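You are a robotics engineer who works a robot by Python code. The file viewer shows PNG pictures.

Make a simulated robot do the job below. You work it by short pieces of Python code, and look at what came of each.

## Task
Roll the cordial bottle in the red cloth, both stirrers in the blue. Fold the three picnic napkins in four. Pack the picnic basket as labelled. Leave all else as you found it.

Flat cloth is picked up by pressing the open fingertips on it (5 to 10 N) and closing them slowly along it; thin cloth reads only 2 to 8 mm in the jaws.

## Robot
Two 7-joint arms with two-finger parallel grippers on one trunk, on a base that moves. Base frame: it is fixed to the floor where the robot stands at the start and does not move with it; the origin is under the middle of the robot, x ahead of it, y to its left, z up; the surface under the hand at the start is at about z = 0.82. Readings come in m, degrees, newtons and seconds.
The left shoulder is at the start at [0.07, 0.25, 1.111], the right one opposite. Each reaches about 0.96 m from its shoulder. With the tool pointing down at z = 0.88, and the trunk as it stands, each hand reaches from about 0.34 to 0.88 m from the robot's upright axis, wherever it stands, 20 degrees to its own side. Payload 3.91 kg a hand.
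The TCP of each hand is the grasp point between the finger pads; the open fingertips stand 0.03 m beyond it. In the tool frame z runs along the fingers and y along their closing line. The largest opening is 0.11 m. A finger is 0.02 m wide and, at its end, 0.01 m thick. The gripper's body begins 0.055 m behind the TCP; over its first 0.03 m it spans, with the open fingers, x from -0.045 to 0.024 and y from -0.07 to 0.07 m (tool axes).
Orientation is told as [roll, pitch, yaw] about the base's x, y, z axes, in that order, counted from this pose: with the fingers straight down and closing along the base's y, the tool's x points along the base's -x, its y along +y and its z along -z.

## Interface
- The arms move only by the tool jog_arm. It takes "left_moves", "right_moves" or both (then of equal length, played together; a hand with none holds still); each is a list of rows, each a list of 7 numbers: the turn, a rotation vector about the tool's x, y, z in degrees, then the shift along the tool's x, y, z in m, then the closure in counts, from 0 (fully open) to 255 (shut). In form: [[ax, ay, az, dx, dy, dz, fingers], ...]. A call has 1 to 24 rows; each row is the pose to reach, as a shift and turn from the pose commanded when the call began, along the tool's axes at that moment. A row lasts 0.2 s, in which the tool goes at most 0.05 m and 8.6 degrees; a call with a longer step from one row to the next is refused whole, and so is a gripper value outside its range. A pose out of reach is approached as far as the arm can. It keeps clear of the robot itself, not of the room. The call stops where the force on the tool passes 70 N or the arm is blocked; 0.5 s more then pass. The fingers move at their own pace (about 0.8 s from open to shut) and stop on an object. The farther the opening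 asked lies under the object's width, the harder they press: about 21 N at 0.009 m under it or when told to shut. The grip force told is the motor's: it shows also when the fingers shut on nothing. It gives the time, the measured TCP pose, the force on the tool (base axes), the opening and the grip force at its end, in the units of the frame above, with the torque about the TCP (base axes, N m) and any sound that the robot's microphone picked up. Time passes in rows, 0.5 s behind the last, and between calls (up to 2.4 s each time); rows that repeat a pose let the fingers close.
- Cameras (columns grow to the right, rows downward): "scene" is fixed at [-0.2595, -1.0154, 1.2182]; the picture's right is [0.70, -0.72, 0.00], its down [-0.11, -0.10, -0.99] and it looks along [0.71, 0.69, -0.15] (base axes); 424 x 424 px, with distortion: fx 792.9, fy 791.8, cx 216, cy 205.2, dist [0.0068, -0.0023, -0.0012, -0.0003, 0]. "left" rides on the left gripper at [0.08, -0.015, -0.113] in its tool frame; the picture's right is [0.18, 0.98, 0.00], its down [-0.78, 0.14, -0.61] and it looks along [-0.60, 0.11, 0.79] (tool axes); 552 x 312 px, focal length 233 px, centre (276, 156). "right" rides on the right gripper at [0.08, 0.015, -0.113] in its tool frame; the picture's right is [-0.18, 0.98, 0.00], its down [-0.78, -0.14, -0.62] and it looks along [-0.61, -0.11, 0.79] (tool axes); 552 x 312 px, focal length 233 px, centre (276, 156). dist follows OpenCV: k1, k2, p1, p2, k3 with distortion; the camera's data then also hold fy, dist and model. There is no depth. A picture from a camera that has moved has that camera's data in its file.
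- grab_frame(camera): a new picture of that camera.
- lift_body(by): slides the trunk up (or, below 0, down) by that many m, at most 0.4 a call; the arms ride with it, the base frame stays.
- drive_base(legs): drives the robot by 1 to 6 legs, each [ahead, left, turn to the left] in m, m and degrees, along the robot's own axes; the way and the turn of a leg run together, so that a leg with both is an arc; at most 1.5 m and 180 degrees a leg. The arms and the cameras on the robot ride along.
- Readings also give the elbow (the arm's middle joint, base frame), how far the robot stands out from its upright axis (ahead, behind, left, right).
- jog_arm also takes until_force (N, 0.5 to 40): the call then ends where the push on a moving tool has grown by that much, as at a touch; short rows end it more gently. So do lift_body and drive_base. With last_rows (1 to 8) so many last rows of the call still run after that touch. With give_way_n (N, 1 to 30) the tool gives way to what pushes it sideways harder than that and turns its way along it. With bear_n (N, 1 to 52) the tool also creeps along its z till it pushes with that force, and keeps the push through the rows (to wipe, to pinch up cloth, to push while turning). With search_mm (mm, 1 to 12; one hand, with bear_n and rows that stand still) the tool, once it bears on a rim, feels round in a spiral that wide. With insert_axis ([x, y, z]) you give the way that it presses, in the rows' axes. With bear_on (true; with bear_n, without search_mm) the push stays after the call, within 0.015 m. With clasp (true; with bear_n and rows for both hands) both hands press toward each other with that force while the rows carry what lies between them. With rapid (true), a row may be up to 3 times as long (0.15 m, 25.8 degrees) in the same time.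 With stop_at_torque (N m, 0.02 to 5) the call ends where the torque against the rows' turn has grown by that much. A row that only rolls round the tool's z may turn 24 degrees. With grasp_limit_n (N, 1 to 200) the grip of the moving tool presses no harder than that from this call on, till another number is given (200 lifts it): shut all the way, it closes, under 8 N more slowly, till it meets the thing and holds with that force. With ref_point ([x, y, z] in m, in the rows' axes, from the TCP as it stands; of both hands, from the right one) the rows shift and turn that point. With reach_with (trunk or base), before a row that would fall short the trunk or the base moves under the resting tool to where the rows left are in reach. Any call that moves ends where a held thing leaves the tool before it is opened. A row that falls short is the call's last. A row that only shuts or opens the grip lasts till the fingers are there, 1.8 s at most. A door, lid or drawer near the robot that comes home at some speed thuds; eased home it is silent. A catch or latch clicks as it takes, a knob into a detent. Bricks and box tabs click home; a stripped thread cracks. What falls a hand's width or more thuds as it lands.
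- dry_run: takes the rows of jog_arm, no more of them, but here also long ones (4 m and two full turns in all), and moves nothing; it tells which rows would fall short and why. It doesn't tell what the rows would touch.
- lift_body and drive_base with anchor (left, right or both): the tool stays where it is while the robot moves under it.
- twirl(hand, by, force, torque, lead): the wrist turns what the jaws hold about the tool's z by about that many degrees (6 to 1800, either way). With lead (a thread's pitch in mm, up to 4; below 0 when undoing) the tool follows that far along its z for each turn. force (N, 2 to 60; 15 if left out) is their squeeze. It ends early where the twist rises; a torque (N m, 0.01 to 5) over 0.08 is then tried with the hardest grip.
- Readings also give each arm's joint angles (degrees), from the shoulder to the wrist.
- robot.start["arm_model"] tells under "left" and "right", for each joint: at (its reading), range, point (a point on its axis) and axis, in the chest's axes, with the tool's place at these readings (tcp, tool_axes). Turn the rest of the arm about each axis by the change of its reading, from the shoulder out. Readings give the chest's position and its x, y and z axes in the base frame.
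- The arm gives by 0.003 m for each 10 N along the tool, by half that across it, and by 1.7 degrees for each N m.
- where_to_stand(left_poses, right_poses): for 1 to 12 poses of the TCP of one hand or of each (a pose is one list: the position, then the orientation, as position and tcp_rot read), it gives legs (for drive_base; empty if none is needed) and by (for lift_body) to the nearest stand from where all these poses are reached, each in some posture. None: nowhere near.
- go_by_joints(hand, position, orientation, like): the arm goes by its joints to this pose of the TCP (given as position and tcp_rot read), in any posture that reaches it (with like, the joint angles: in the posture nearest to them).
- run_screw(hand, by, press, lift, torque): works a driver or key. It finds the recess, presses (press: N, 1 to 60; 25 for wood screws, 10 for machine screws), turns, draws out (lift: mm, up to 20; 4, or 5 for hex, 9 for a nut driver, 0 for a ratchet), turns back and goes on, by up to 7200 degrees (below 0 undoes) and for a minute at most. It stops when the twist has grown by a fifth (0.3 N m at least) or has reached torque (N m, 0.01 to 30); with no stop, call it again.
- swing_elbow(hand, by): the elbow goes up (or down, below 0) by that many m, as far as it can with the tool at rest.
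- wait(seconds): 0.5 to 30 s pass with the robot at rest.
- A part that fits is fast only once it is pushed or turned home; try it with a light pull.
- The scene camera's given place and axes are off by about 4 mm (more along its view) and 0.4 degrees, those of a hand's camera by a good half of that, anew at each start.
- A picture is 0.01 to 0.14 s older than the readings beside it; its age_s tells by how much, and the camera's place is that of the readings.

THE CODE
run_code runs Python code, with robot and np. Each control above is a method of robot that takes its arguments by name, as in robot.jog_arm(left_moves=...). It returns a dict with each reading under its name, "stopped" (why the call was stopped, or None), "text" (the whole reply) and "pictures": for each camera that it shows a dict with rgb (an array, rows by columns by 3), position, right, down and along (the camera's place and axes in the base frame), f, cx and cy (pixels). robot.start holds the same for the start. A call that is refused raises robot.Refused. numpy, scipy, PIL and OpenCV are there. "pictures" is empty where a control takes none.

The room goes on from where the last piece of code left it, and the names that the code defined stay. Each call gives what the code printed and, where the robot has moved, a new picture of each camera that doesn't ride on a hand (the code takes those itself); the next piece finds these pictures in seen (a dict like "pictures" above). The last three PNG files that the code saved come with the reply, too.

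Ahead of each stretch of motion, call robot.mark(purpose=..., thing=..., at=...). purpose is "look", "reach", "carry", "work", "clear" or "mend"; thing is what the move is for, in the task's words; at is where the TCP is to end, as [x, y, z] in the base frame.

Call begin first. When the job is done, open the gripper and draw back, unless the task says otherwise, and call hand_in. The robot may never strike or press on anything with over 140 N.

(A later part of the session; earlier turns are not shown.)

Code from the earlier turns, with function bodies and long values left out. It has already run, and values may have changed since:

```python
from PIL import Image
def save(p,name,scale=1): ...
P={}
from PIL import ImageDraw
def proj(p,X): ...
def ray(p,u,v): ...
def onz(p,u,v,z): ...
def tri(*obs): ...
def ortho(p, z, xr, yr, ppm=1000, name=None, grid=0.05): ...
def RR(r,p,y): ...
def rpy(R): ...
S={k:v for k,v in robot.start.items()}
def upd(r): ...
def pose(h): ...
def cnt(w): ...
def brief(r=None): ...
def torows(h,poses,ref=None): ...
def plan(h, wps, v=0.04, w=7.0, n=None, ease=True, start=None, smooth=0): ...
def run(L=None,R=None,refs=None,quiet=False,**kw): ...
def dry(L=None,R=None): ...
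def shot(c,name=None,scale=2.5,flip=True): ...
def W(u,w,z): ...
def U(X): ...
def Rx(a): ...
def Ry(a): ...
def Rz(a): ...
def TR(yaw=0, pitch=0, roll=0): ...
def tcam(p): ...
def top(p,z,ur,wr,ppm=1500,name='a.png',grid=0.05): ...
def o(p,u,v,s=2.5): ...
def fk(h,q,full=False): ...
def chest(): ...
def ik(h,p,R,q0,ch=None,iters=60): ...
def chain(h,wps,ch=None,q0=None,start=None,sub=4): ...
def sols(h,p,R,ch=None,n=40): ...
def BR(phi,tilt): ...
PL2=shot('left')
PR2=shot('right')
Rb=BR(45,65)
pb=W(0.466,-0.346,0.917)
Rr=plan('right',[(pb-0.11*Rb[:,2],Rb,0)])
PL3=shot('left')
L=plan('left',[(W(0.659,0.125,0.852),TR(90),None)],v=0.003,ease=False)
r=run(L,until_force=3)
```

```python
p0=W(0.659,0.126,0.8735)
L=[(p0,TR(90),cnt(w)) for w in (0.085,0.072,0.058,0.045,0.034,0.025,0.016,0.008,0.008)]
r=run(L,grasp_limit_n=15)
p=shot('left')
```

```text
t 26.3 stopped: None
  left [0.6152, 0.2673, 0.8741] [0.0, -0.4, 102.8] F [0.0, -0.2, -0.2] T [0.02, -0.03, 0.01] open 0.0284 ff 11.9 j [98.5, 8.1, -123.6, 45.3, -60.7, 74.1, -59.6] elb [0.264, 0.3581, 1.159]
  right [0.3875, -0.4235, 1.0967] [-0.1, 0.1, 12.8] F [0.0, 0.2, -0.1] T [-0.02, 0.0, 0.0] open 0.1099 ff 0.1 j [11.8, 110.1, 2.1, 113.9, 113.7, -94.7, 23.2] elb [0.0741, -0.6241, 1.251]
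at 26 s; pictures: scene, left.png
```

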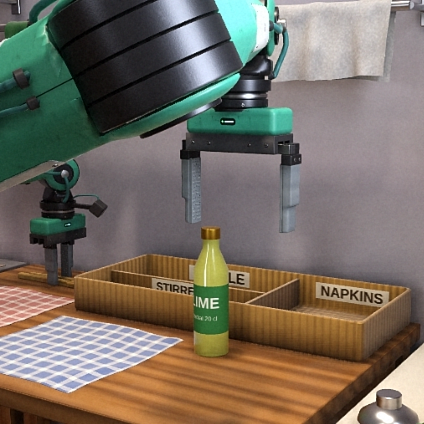

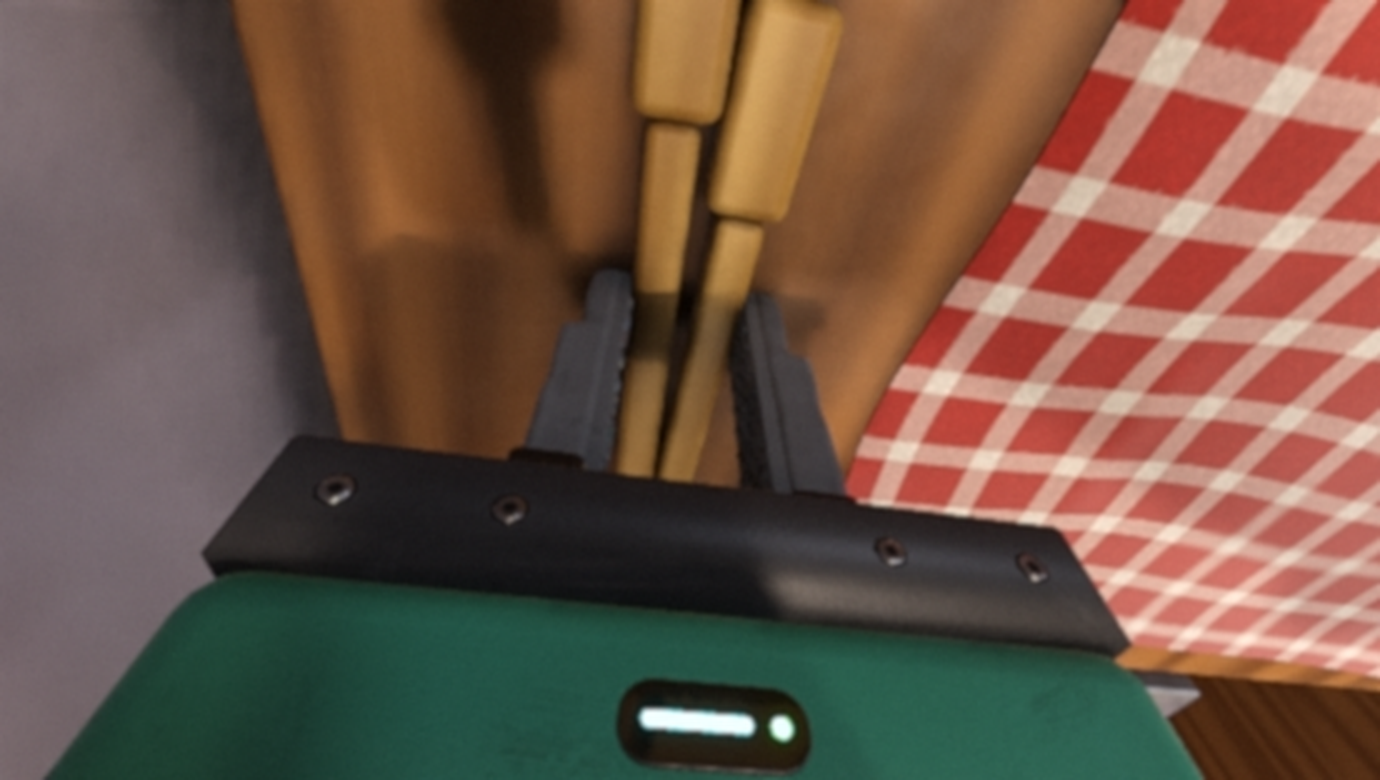

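```python
robot.mark(purpose='carry',thing='both stirrers',at=list(W(0.335,-0.163,0.871)))
L=plan('left',[(W(0.65,0.126,0.905),TR(90),None),(W(0.58,0.12,0.925),None,None),(W(0.47,0.05,0.925),None,None),(W(0.35,-0.14,0.912),None,None),(W(0.335,-0.163,0.886),None,None)],v=0.035,smooth=2)
r=run(L)
PL4=shot('left')
top(PL4,0.86,(0.2,0.55),(-0.32,0.02),3000,'a.png',0.02)
```

```text
t 30.0 stopped: None
  left [0.3633, -0.0863, 0.8875] [0.3, 0.3, 102.7] F [0.0, -0.2, -0.3] T [0.03, -0.01, 0.01] open 0.0287 ff 12.2 j [114.0, -10.5, -118.8, 91.1, -62.8, 58.7, -2.5] elb [0.2591, 0.224, 1.261]
  right [0.3877, -0.424, 1.0965] [-0.1, 0.1, 12.8] F [-0.1, 0.1, 0.1] T [-0.01, -0.02, 0.0] open 0.1099 ff 0.0 j [11.4, 110.3, 2.4, 113.9, 113.8, -94.5, 23.3] elb [0.075, -0.623, 1.252]
at 30 s; pictures: scene, left.png, a.png
```

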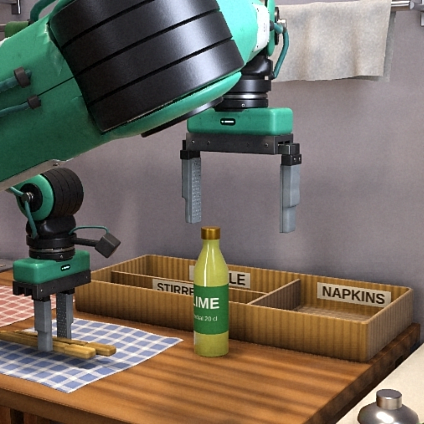

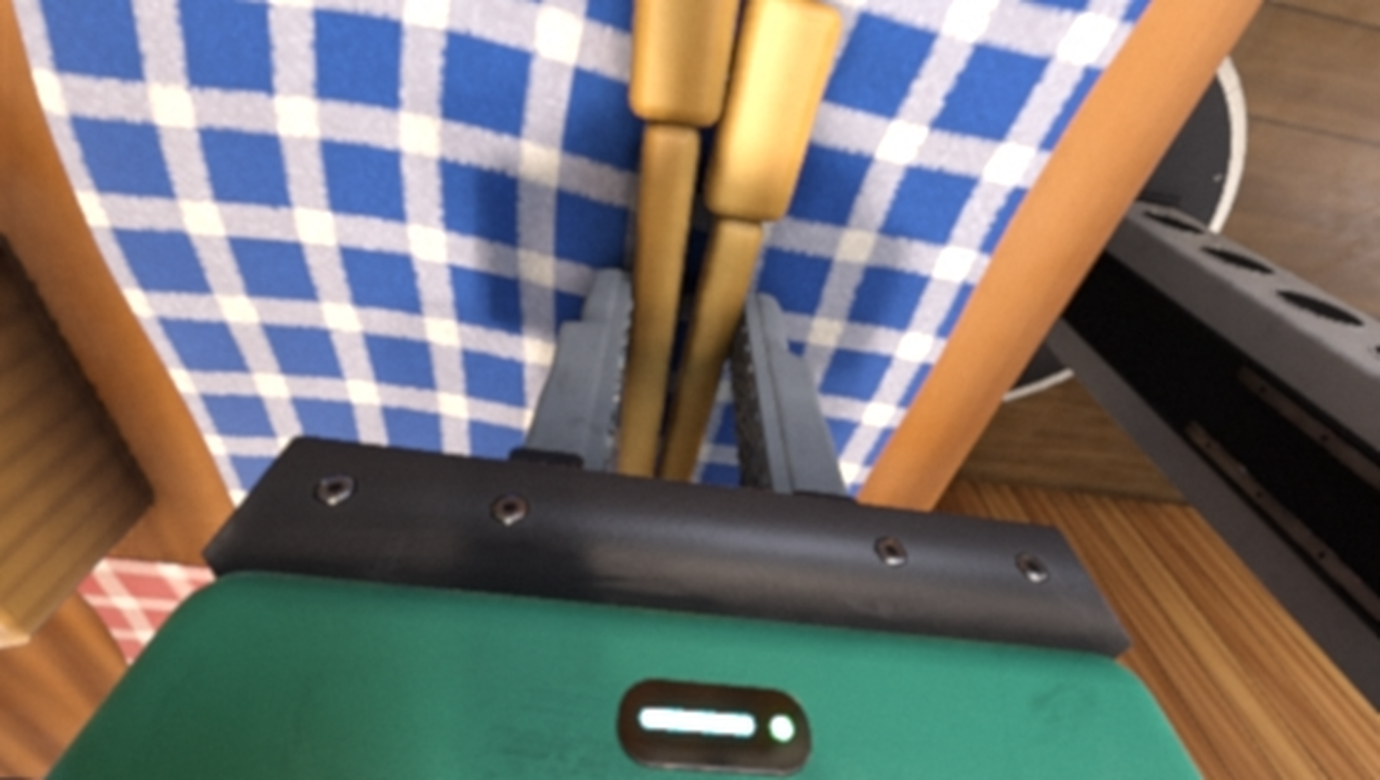

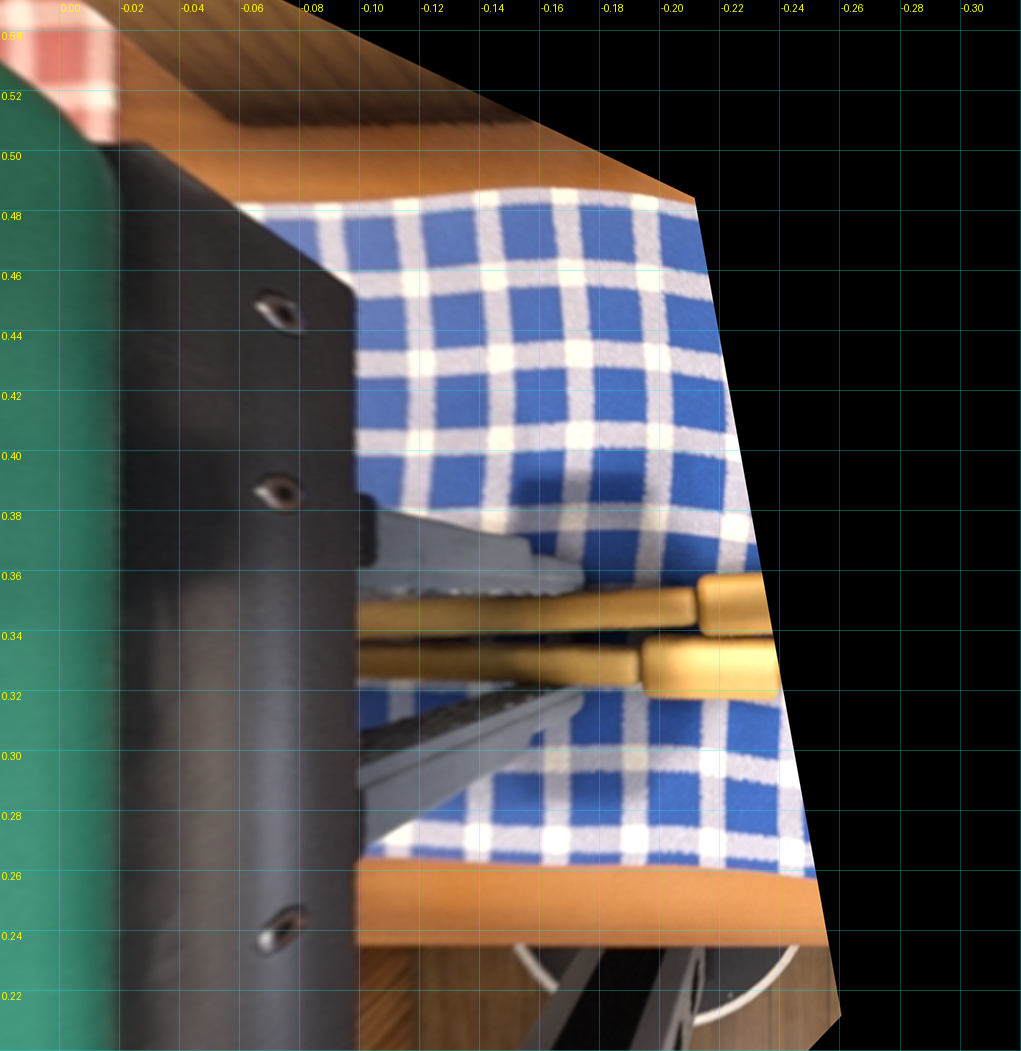

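```python
L=plan('left',[(W(0.335,-0.163,0.862),TR(90),None)],v=0.003,ease=False)
r=run(L,until_force=2.5); print(U(S['left_position']))
z=U(S['left_position'])[2]
robot.mark(purpose='clear',thing='both stirrers',at=list(W(0.27,0.33,0.99)))
pa=W(0.335,-0.163,z+0.001)
L=[(pa,TR(90),cnt(0.042))]+plan('left',[(W(0.335,-0.16,z+0.035),TR(90),None),(W(0.32,-0.08,0.95),None,None),(W(0.27,0.33,0.99),None,cnt(0.045))],start=(pa,TR(90),cnt(0.042)),smooth=2)
r=run(L,grasp_limit_n=200)
PL5=shot('left')
```

```text
t 33.9 stopped: stopped in row 7 (left hand): the force on the tool changed by as much as was asked; the commanded pose now lies on the row's line, as far along as the tool got
  left [0.3626, -0.0862, 0.8741] [0.0, 0.1, 102.7] F [-0.3, 0.0, 0.0] T [0.0, -0.05, 0.01] open 0.0287 ff 11.5 j [113.6, -11.5, -120.4, 90.9, -63.1, 57.2, -2.1] elb [0.2601, 0.217, 1.2579]
  right [0.3876, -0.4238, 1.0966] [-0.1, 0.1, 12.8] F [-0.1, 0.1, -0.1] T [0.0, -0.01, 0.0] open 0.1099 ff 0.1 j [11.4, 110.3, 2.5, 113.9, 113.8, -94.5, 23.3] elb [0.075, -0.623, 1.252]
[ 0.3348 -0.1638  0.8741]
t 38.5 stopped: None
  left [0.1905, 0.3815, 0.99] [0.0, -0.1, 102.9] F [-0.3, -0.1, 0.1] T [0.02, -0.04, 0.01] open 0.0446 ff 0.0 j [132.3, 72.7, -123.5, 133.3, -76.7, 87.5, -33.4] elb [-0.0931, 0.623, 1.1928]
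  right [0.3872, -0.4229, 1.0971] [-0.1, 0.1, 12.8] F [0.2, 0.0, 0.0] T [-0.01, 0.03, 0.0] open 0.1099 ff 0.1 j [11.3, 110.2, 2.5, 113.6, 113.8, -94.6, 23.0] elb [0.075, -0.623, 1.251]
at 39 s; pictures: scene, left.png
```

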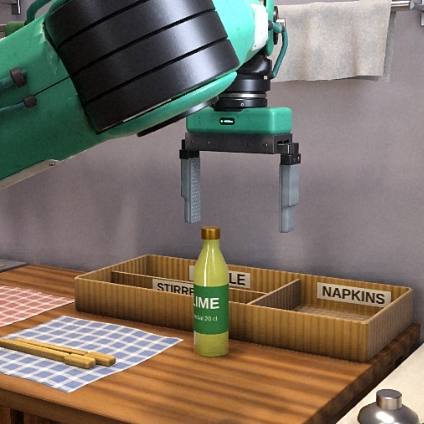

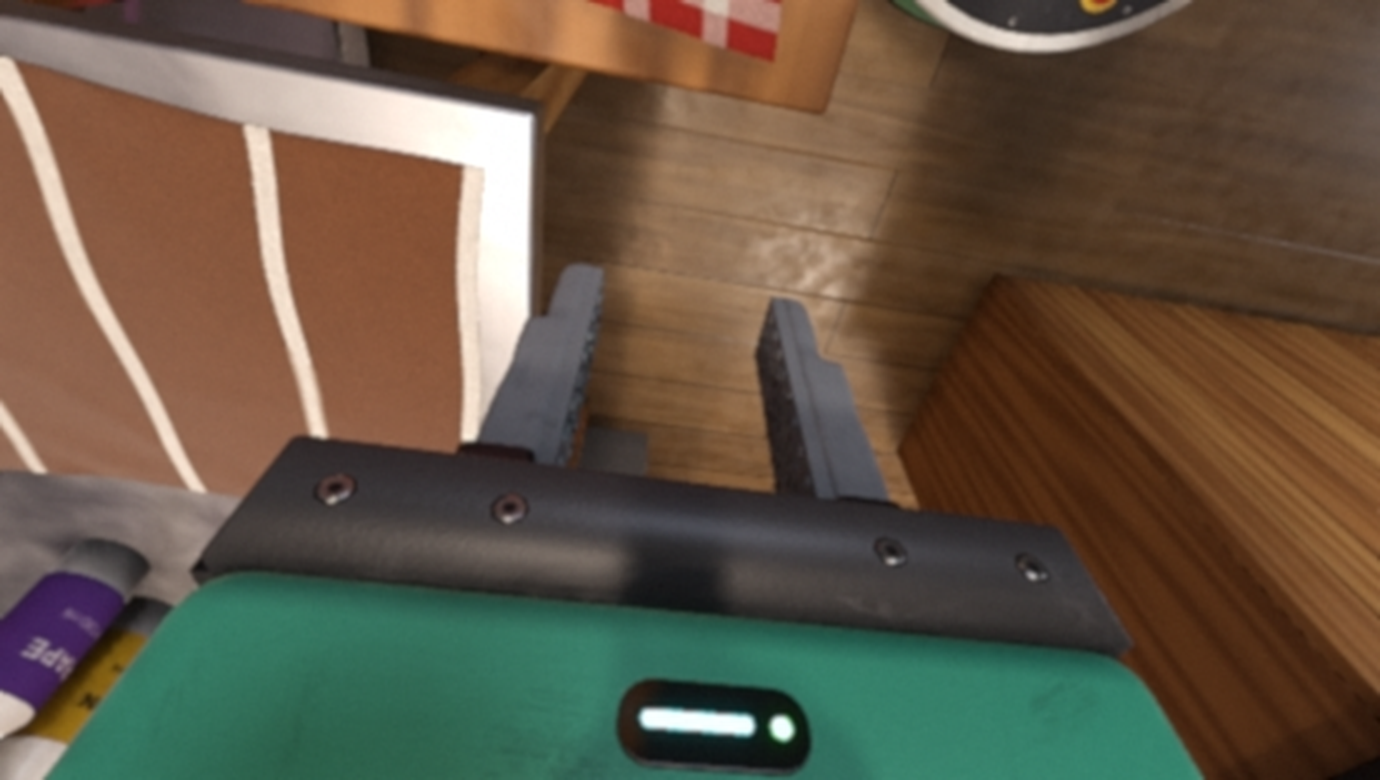

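```python
for uv in[(1000,277),(900,455),(1379,335)]: print(U(onz(*o(PL5,*uv),0)))
for uv in[(945,480),(1190,505)]: print('PL4',U(onz(*o(PL4,*uv),0)))
print(U(PL5['position']),U(S['left_elbow']))
for z in(0.3,0.6,0.8,0.9): print(z,U(onz(*o(PL5,1379,700),z)))
```

```text
[-0.4514  0.6853  0.    ]
[-0.4522  1.2108  0.    ]
[-1.3579  0.6644  0.    ]
PL4 [-0.4599  0.6804  0.    ]
PL4 [-1.125   0.6579  0.    ]
[0.2849 0.2482 1.1021] [0.0461 0.6282 1.1928]
0.3 [-2.0753  1.6553  0.3   ]
0.6 [-1.1925  1.129   0.6   ]
0.8 [-0.604   0.7782  0.8   ]
0.9 [-0.3097  0.6028  0.9   ]
at 39 s; pictures: none, as the robot has not moved
```

```python
Rb=BR(45,65); pb=W(0.466,-0.346,0.92); pre=pb-0.12*Rb[:,2]
qc=np.array(S['right_joint angles']); cp,cR=chest()
for seed in([75,90,-85,115,135,-25,-55],[95,80,-105,115,150,-25,-60]):
    q,ep,er,el=ik('right',pre,Rb,seed); print(np.round(q),ep,el)
    for t in np.linspace(0,1,7):
        a,b,pts,_=fk('right',qc+(q-qc)*t,True); print('  ',U(cR@a+cp),'wrist',U(cR@pts[5]+cp),'elb',U(cR@pts[3]+cp))
Rr=plan('right',[(pre,Rb,0),(pb,Rb,0),(pb+[0,0,0.06],BR(50,55),0),(W(0.40,-0.1,0.98),BR(80,10),0),(W(0.385,0.11,0.875),BR(90,-25),0)]); r=dry(R=Rr)
```

```text
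[ 86.  97. -96. 116. 140. -29. -61.] 1.5700924586837752e-16 [-0.0834 -0.648   1.1112]
   [ 0.2812 -0.4956  1.0996] wrist [ 0.2808 -0.4949  1.2896] elb [-0.0647 -0.6233  1.2516]
   [ 0.2883 -0.4923  1.0683] wrist [ 0.2685 -0.5292  1.2536] elb [-0.0871 -0.6303  1.2279]
   [ 0.3014 -0.4825  1.041 ] wrist [ 0.2597 -0.553   1.2125] elb [-0.1012 -0.6362  1.201 ]
   [ 0.3198 -0.4684  1.0187] wrist [ 0.2558 -0.5654  1.1689] elb [-0.107  -0.6409  1.1736]
   [ 0.3418 -0.4522  1.0006] wrist [ 0.2566 -0.5668  1.1259] elb [-0.105  -0.6443  1.1482]
   [ 0.3655 -0.4363  0.9852] wrist [ 0.2611 -0.559   1.086 ] elb [-0.0966 -0.6467  1.1269]
   [ 0.3891 -0.4229  0.9707] wrist [ 0.2673 -0.5447  1.051 ] elb [-0.0834 -0.648   1.1112]
[  95.   97. -104.  116.  138.  -30.  -60.] 1.2412670766236366e-16 [-0.0846 -0.6479  1.1042]
   [ 0.2812 -0.4956  1.0996] wrist [ 0.2808 -0.4949  1.2896] elb [-0.0647 -0.6233  1.2516]
   [ 0.2868 -0.4958  1.0686] wrist [ 0.2661 -0.5317  1.254 ] elb [-0.0901 -0.6304  1.2268]
   [ 0.2992 -0.488   1.0408] wrist [ 0.2558 -0.5571  1.2124] elb [-0.1059 -0.6363  1.198 ]
   [ 0.3176 -0.4743  1.0175] wrist [ 0.2516 -0.5697  1.168 ] elb [-0.112  -0.641   1.1686]
   [ 0.3402 -0.457   0.9989] wrist [ 0.2534 -0.5701  1.1245] elb [-0.1093 -0.6444  1.1416]
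   [ 0.3648 -0.4389  0.9839] wrist [ 0.2594 -0.5606  1.0849] elb [-0.0993 -0.6466  1.1195]
   [ 0.3891 -0.4229  0.9707] wrist [ 0.2673 -0.5447  1.051 ] elb [-0.0846 -0.6479  1.1042]
every row is in reach
at 39 s; pictures: scene
```

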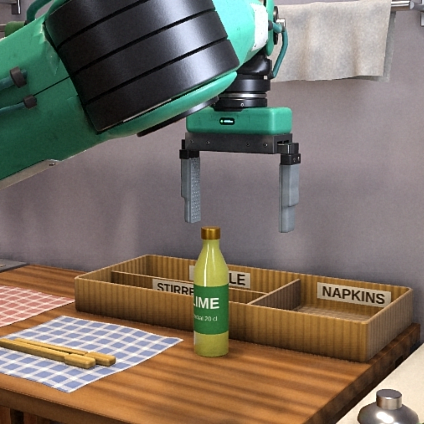

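```python
robot.mark(purpose='reach',thing='cordial bottle',at=list(pb))
r=upd(robot.go_by_joints(hand='right',position=[float(x) for x in pre],orientation=[float(x) for x in rpy(Rb)],like=[86,97,-96,116,140,-29,-61])); brief(r)
PR3=shot('right'); shot('scene',scale=3)
def overlay(p,pts,name,scale=2.5):
    im=Image.fromarray(np.asarray(p['rgb']).astype(np.uint8)); im=im.resize((int(im.width*scale),int(im.height*scale)),Image.LANCZOS); D=ImageDraw.Draw(im)
    for u,v in (proj(p,np.array(pts))+.5)*scale-.5:
        if np.isfinite(u): D.ellipse([u-2,v-2,u+2,v+2],fill=(255,0,255))
    im.save(name)
pts=[W(0.466+0.0245*np.cos(a),-0.346+0.0245*np.sin(a),z) for a in np.linspace(0,6.28,24) for z in(0.838,0.90,0.94)]+[W(0.466,-0.346,1.02)]
overlay(PR3,pts,'right.png')
```

```text
t 42.6 stopped: None
  left [0.1901, 0.3815, 0.9901] [0.0, -0.1, 102.9] F [-0.2, 0.1, -0.2] T [-0.01, -0.03, 0.02] open 0.0446 ff 0.1 j [132.2, 72.8, -123.6, 133.3, -76.8, 87.4, -33.3] elb [-0.0931, 0.623, 1.1928]
  right [0.4725, -0.3269, 0.9706] [0.2, -65.0, 57.7] F [1.0, -0.2, 0.3] T [0.05, 0.1, 0.09] open 0.1099 ff 0.1 j [81.1, 97.0, -91.4, 116.3, 140.8, -28.6, -62.1] elb [0.0611, -0.652, 1.1151]
at 43 s; pictures: scene, scene.png, right.png
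```

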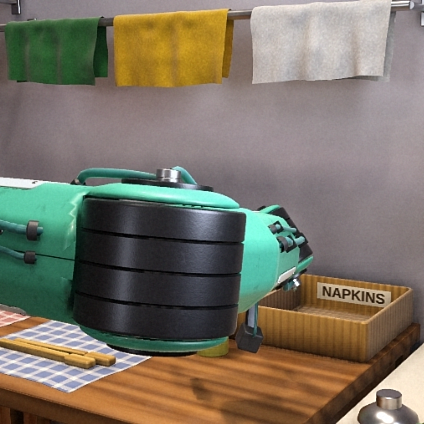

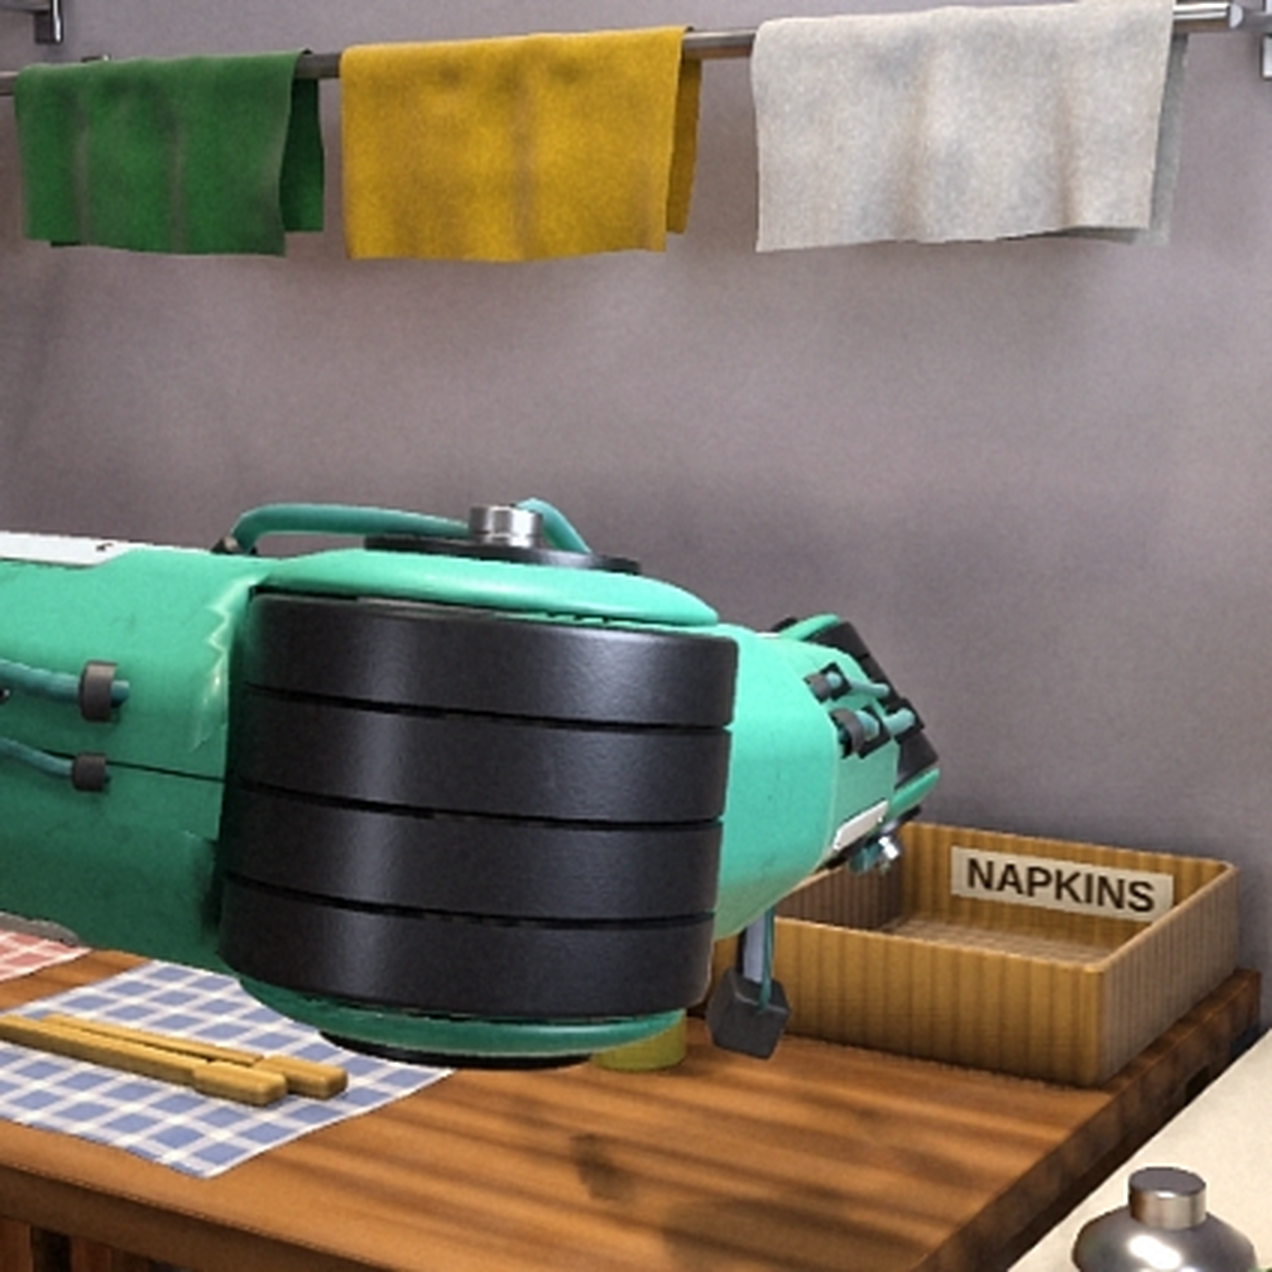

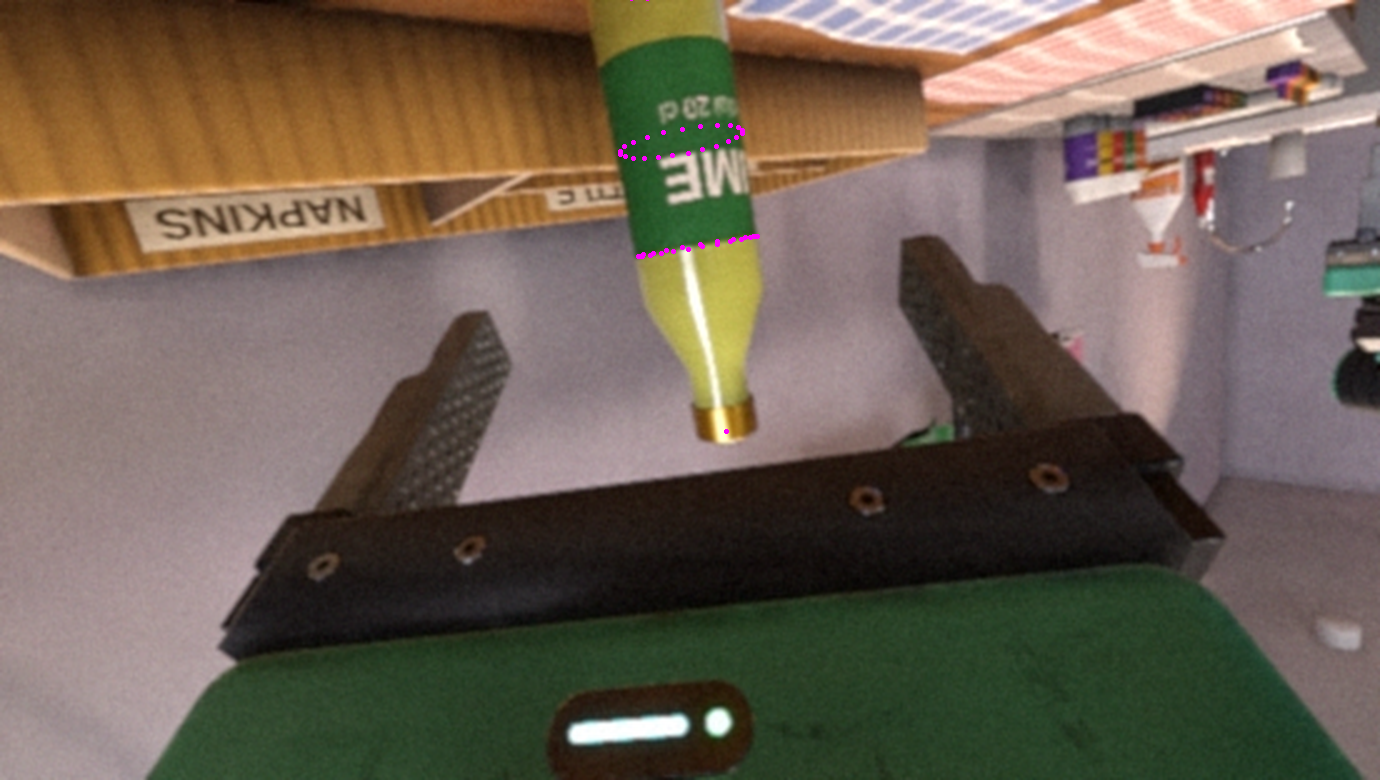

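```python
SC_rail=P['scene']
pg=pb-0.012*Rb[:,2]
Rr=plan('right',[(pb-0.06*Rb[:,2],Rb,cnt(0.08)),(pg,Rb,cnt(0.075))],v=0.025)
Rr+= [(pg,Rb,255)]
r=run(R=Rr)
PR4=shot('right')
```

```text
t 45.2 stopped: None
  left [0.1902, 0.3817, 0.99] [0.0, -0.1, 102.9] F [0.0, -0.2, -0.1] T [0.03, 0.0, 0.01] open 0.0446 ff 0.0 j [132.3, 72.9, -123.6, 133.4, -76.8, 87.5, -33.3] elb [-0.0931, 0.623, 1.1928]
  right [0.5255, -0.2442, 0.9249] [-0.2, -64.9, 57.7] F [2.3, 0.0, 0.4] T [0.07, 0.04, 0.06] open 0.0492 ff 21.3 j [77.5, 82.3, -92.7, 112.3, 128.3, -17.4, -50.4] elb [0.157, -0.6239, 1.095]
at 45 s; pictures: scene, right.png
```

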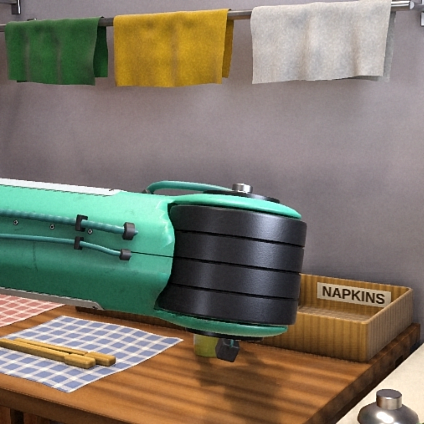

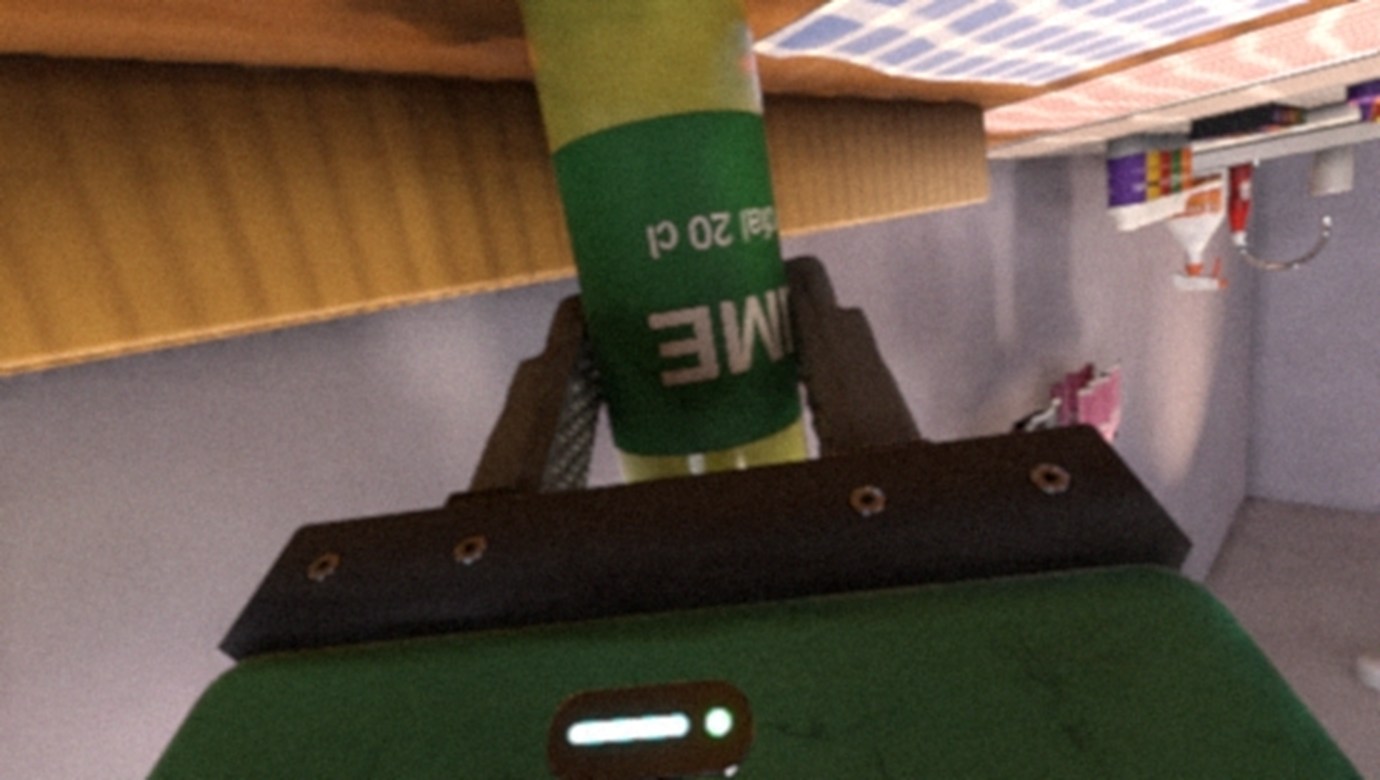

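```python
robot.mark(purpose='carry',thing='cordial bottle',at=list(W(0.387,0.13,0.878)))
Rr=plan('right',[(W(0.452,-0.35,0.955),BR(46,62),None),(W(0.43,-0.30,0.985),BR(55,48),None),(W(0.40,-0.08,0.975),BR(80,8),None),(W(0.387,0.11,0.925),BR(90,-22),None),(W(0.387,0.13,0.893),BR(90,-25),None)],v=0.03,w=5.5,smooth=2)
print(len(Rr)); dry(R=Rr)
r=run(R=Rr)
PR5=shot('right')
top(PR5,0.842,(0.2,0.65),(-0.05,0.35),2400,'a.png',0.02)
```

```text
22
every row is in reach
t 50.7 stopped: None
  left [0.1898, 0.3826, 0.9897] [0.0, 0.0, 102.9] F [-0.1, -0.3, -0.2] T [0.04, -0.02, 0.01] open 0.0446 ff 0.0 j [132.4, 72.8, -123.6, 133.6, -76.7, 87.5, -33.0] elb [-0.0931, 0.623, 1.1939]
  right [0.3486, 0.2117, 0.8936] [0.0, 24.7, 102.7] F [0.0, -0.2, -3.9] T [0.05, 0.01, 0.0] open 0.0492 ff 21.3 j [101.3, -12.8, -110.1, 75.0, 104.3, -96.0, -6.4] elb [0.3449, -0.0671, 1.18]
at 51 s; pictures: scene, right.png, a.png
```

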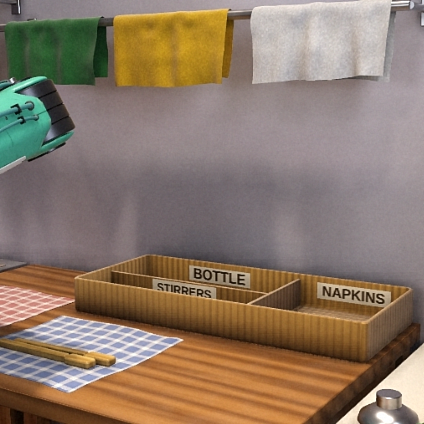

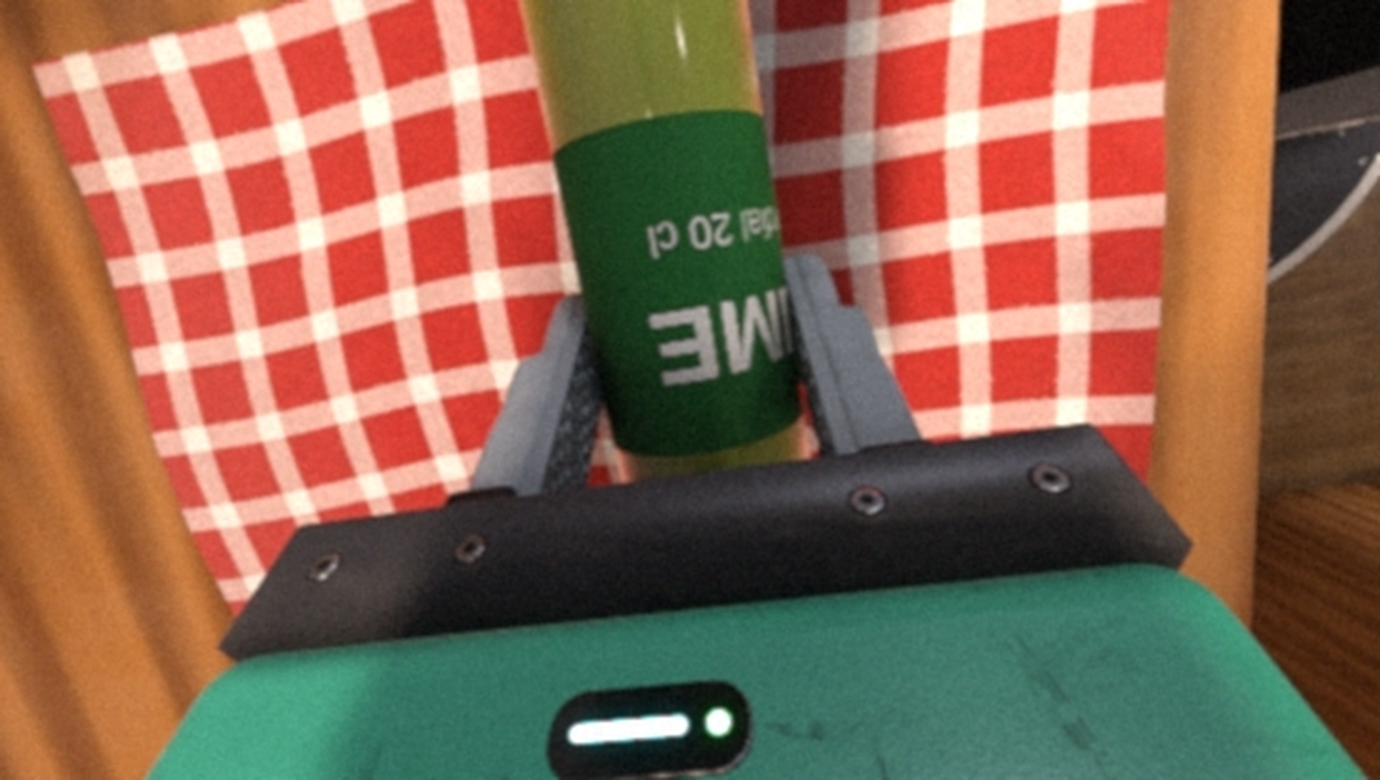

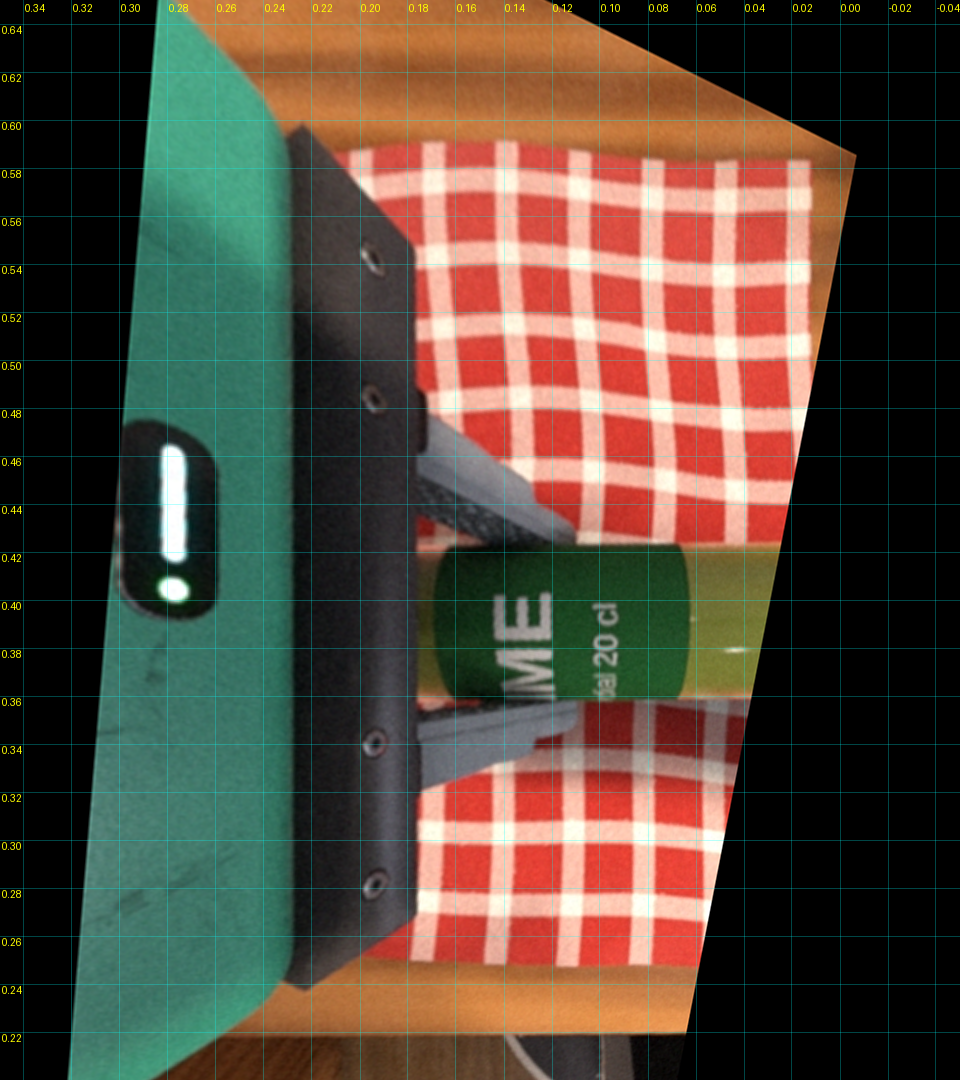

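```python
Rp=BR(90,-25)
Rr=plan('right',[(W(0.387,0.137,0.884),Rp,None),(W(0.387,0.137,0.866),Rp,None)],v=0.003,ease=False)
r=run(R=Rr,until_force=4); x=U(S['right_position']); print(x)
robot.mark(purpose='clear',thing='cordial bottle',at=list(W(0.272,0.055,0.90)))
r=run(R=[(W(*x),Rp,cnt(0.064))])
PR6=shot('right')
```

```text
t 52.9 stopped: stopped in row 8 (right hand): the force on the tool changed by as much as was asked; the commanded pose now lies on the row's line, as far along as the tool got
  left [0.1898, 0.3827, 0.9896] [0.0, 0.0, 102.9] F [-0.3, -0.1, 0.0] T [0.02, -0.06, 0.01] open 0.0446 ff 0.0 j [132.4, 72.7, -123.6, 133.6, -76.7, 87.5, -33.0] elb [-0.0931, 0.623, 1.1939]
  right [0.3471, 0.2192, 0.8765] [-0.2, 25.1, 102.6] F [0.2, -0.2, -2.5] T [0.12, 0.03, -0.01] open 0.0492 ff 20.4 j [99.4, -14.4, -111.0, 72.9, 103.1, -95.6, -6.4] elb [0.3421, -0.0572, 1.167]
[0.3868 0.1375 0.8765]
t 53.4 stopped: None
  left [0.1896, 0.3825, 0.9898] [0.0, 0.0, 102.9] F [-0.3, -0.1, 0.0] T [0.02, -0.06, 0.0] open 0.0446 ff 0.0 j [132.4, 72.7, -123.6, 133.6, -76.7, 87.4, -33.0] elb [-0.0931, 0.623, 1.1939]
  right [0.347, 0.2186, 0.8766] [-0.2, 25.1, 102.6] F [-0.1, -0.3, 0.1] T [0.04, 0.01, 0.0] open 0.0644 ff 0.1 j [99.4, -14.3, -111.0, 73.1, 103.1, -95.6, -6.4] elb [0.342, -0.0582, 1.1672]
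at 53 s; pictures: scene, right.png
```

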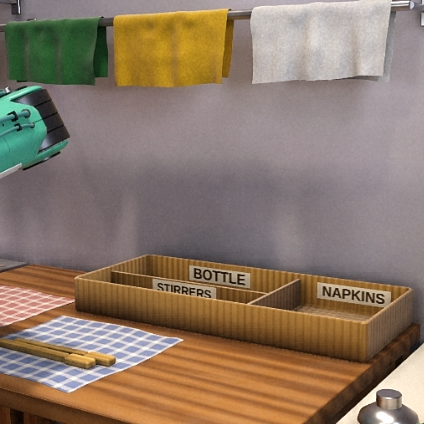

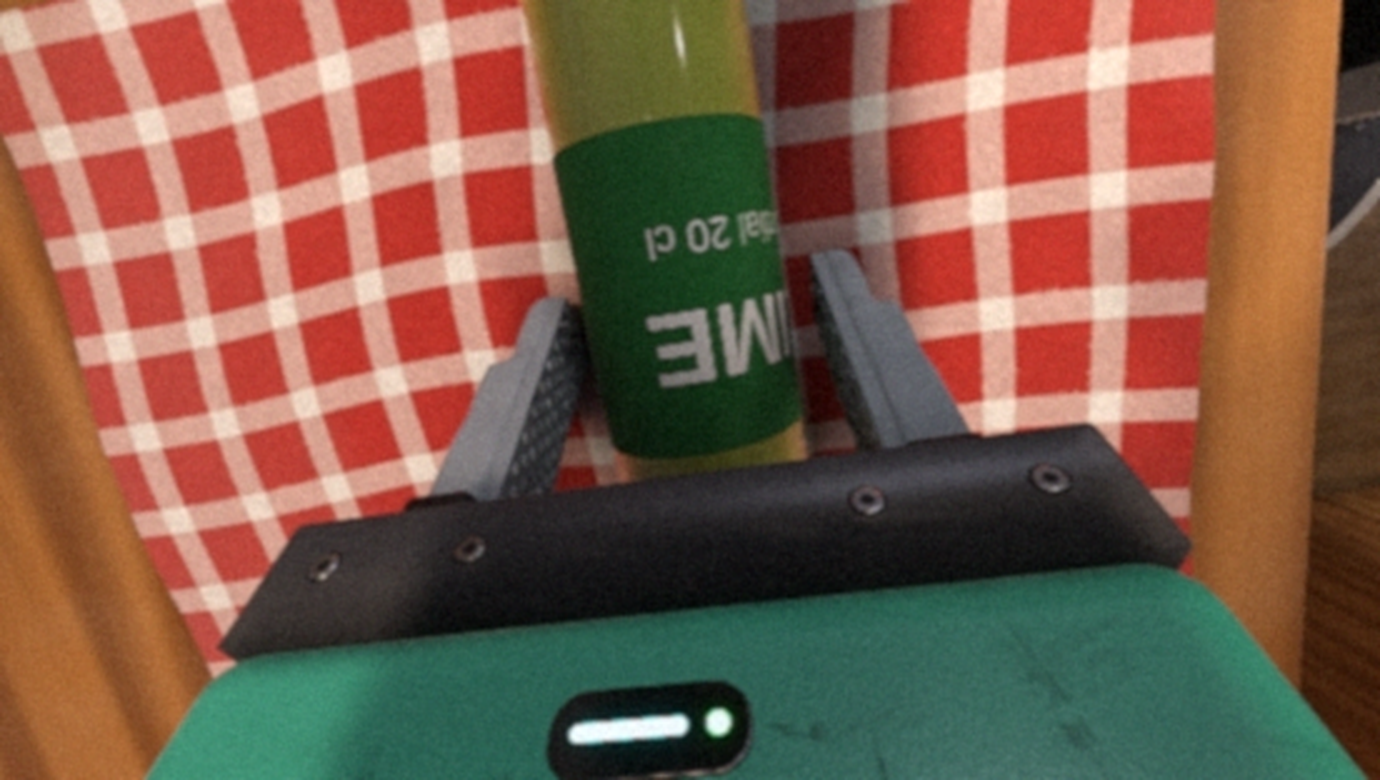

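```python
robot.mark(purpose='reach',thing='red cloth near edge',at=list(W(0.28,0.05,0.872)))
g=cnt(0.044)
Rr=plan('right',[(W(0.387,0.15,0.915),BR(90,-22),None),(W(0.375,0.14,0.945),BR(90,-15),None),(W(0.31,0.075,0.935),TR(90),g),(W(0.28,0.05,0.888),TR(90),g)],n=12,smooth=1)
L=plan('left',[(W(0.272,0.32,0.98),TR(90),g),(W(0.28,0.26,0.93),TR(90),g),(W(0.285,0.23,0.888),TR(90),g)],n=7,smooth=1)
L=[(pose('left')[0],TR(90),g)]*5+L
dry(L,Rr)
```

```text
every row is in reach
at 53 s; pictures: scene
```

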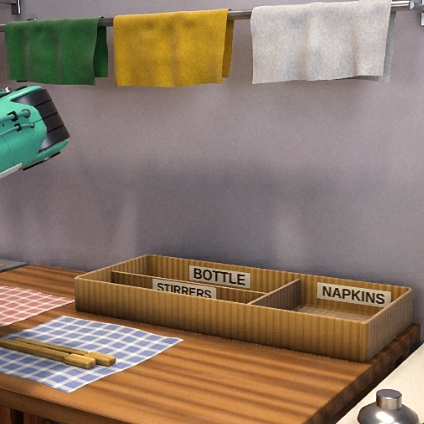

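```python
r=run(L,Rr)
PL6=shot('left');PR7=shot('right')
def duo(pl,pr,z,ur,wl,wr,ppm=2500,name='a.png'):
    top(pl,z,ur,wl,ppm,'_l.png',0.02); top(pr,z,ur,wr,ppm,'_r.png',0.02)
    a,b=Image.open('_l.png'),Image.open('_r.png'); im=Image.new('RGB',(a.width+b.width+10,a.height)); im.paste(a,(0,0)); im.paste(b,(a.width+10,0)); im.save(name)
    import os; os.remove('_l.png'); os.remove('_r.png')
duo(PL6,PR7,0.842,(0.2,0.48),(0.10,0.36),(-0.06,0.2))
print(U(S['left_position']),U(S['right_position']))
```

```text
t 56.9 stopped: None
  left [0.2286, 0.286, 0.8884] [0.1, 0.1, 102.8] F [-0.2, -0.3, -0.1] T [0.03, -0.03, 0.01] open 0.0446 ff 0.0 j [115.8, 52.3, -125.5, 133.2, -88.5, 68.9, -14.3] elb [0.05, 0.5829, 1.2131]
  right [0.2623, 0.1106, 0.8888] [0.3, 0.2, 102.8] F [0.1, 0.0, 0.0] T [0.01, 0.02, 0.0] open 0.0449 ff 0.1 j [100.5, 10.6, -104.5, 114.6, 94.5, -74.5, 12.2] elb [0.392, -0.2219, 1.1789]
[0.2859 0.2287 0.8884] [0.2802 0.0502 0.8888]
at 57 s; pictures: scene, left.png, right.png, a.png
```

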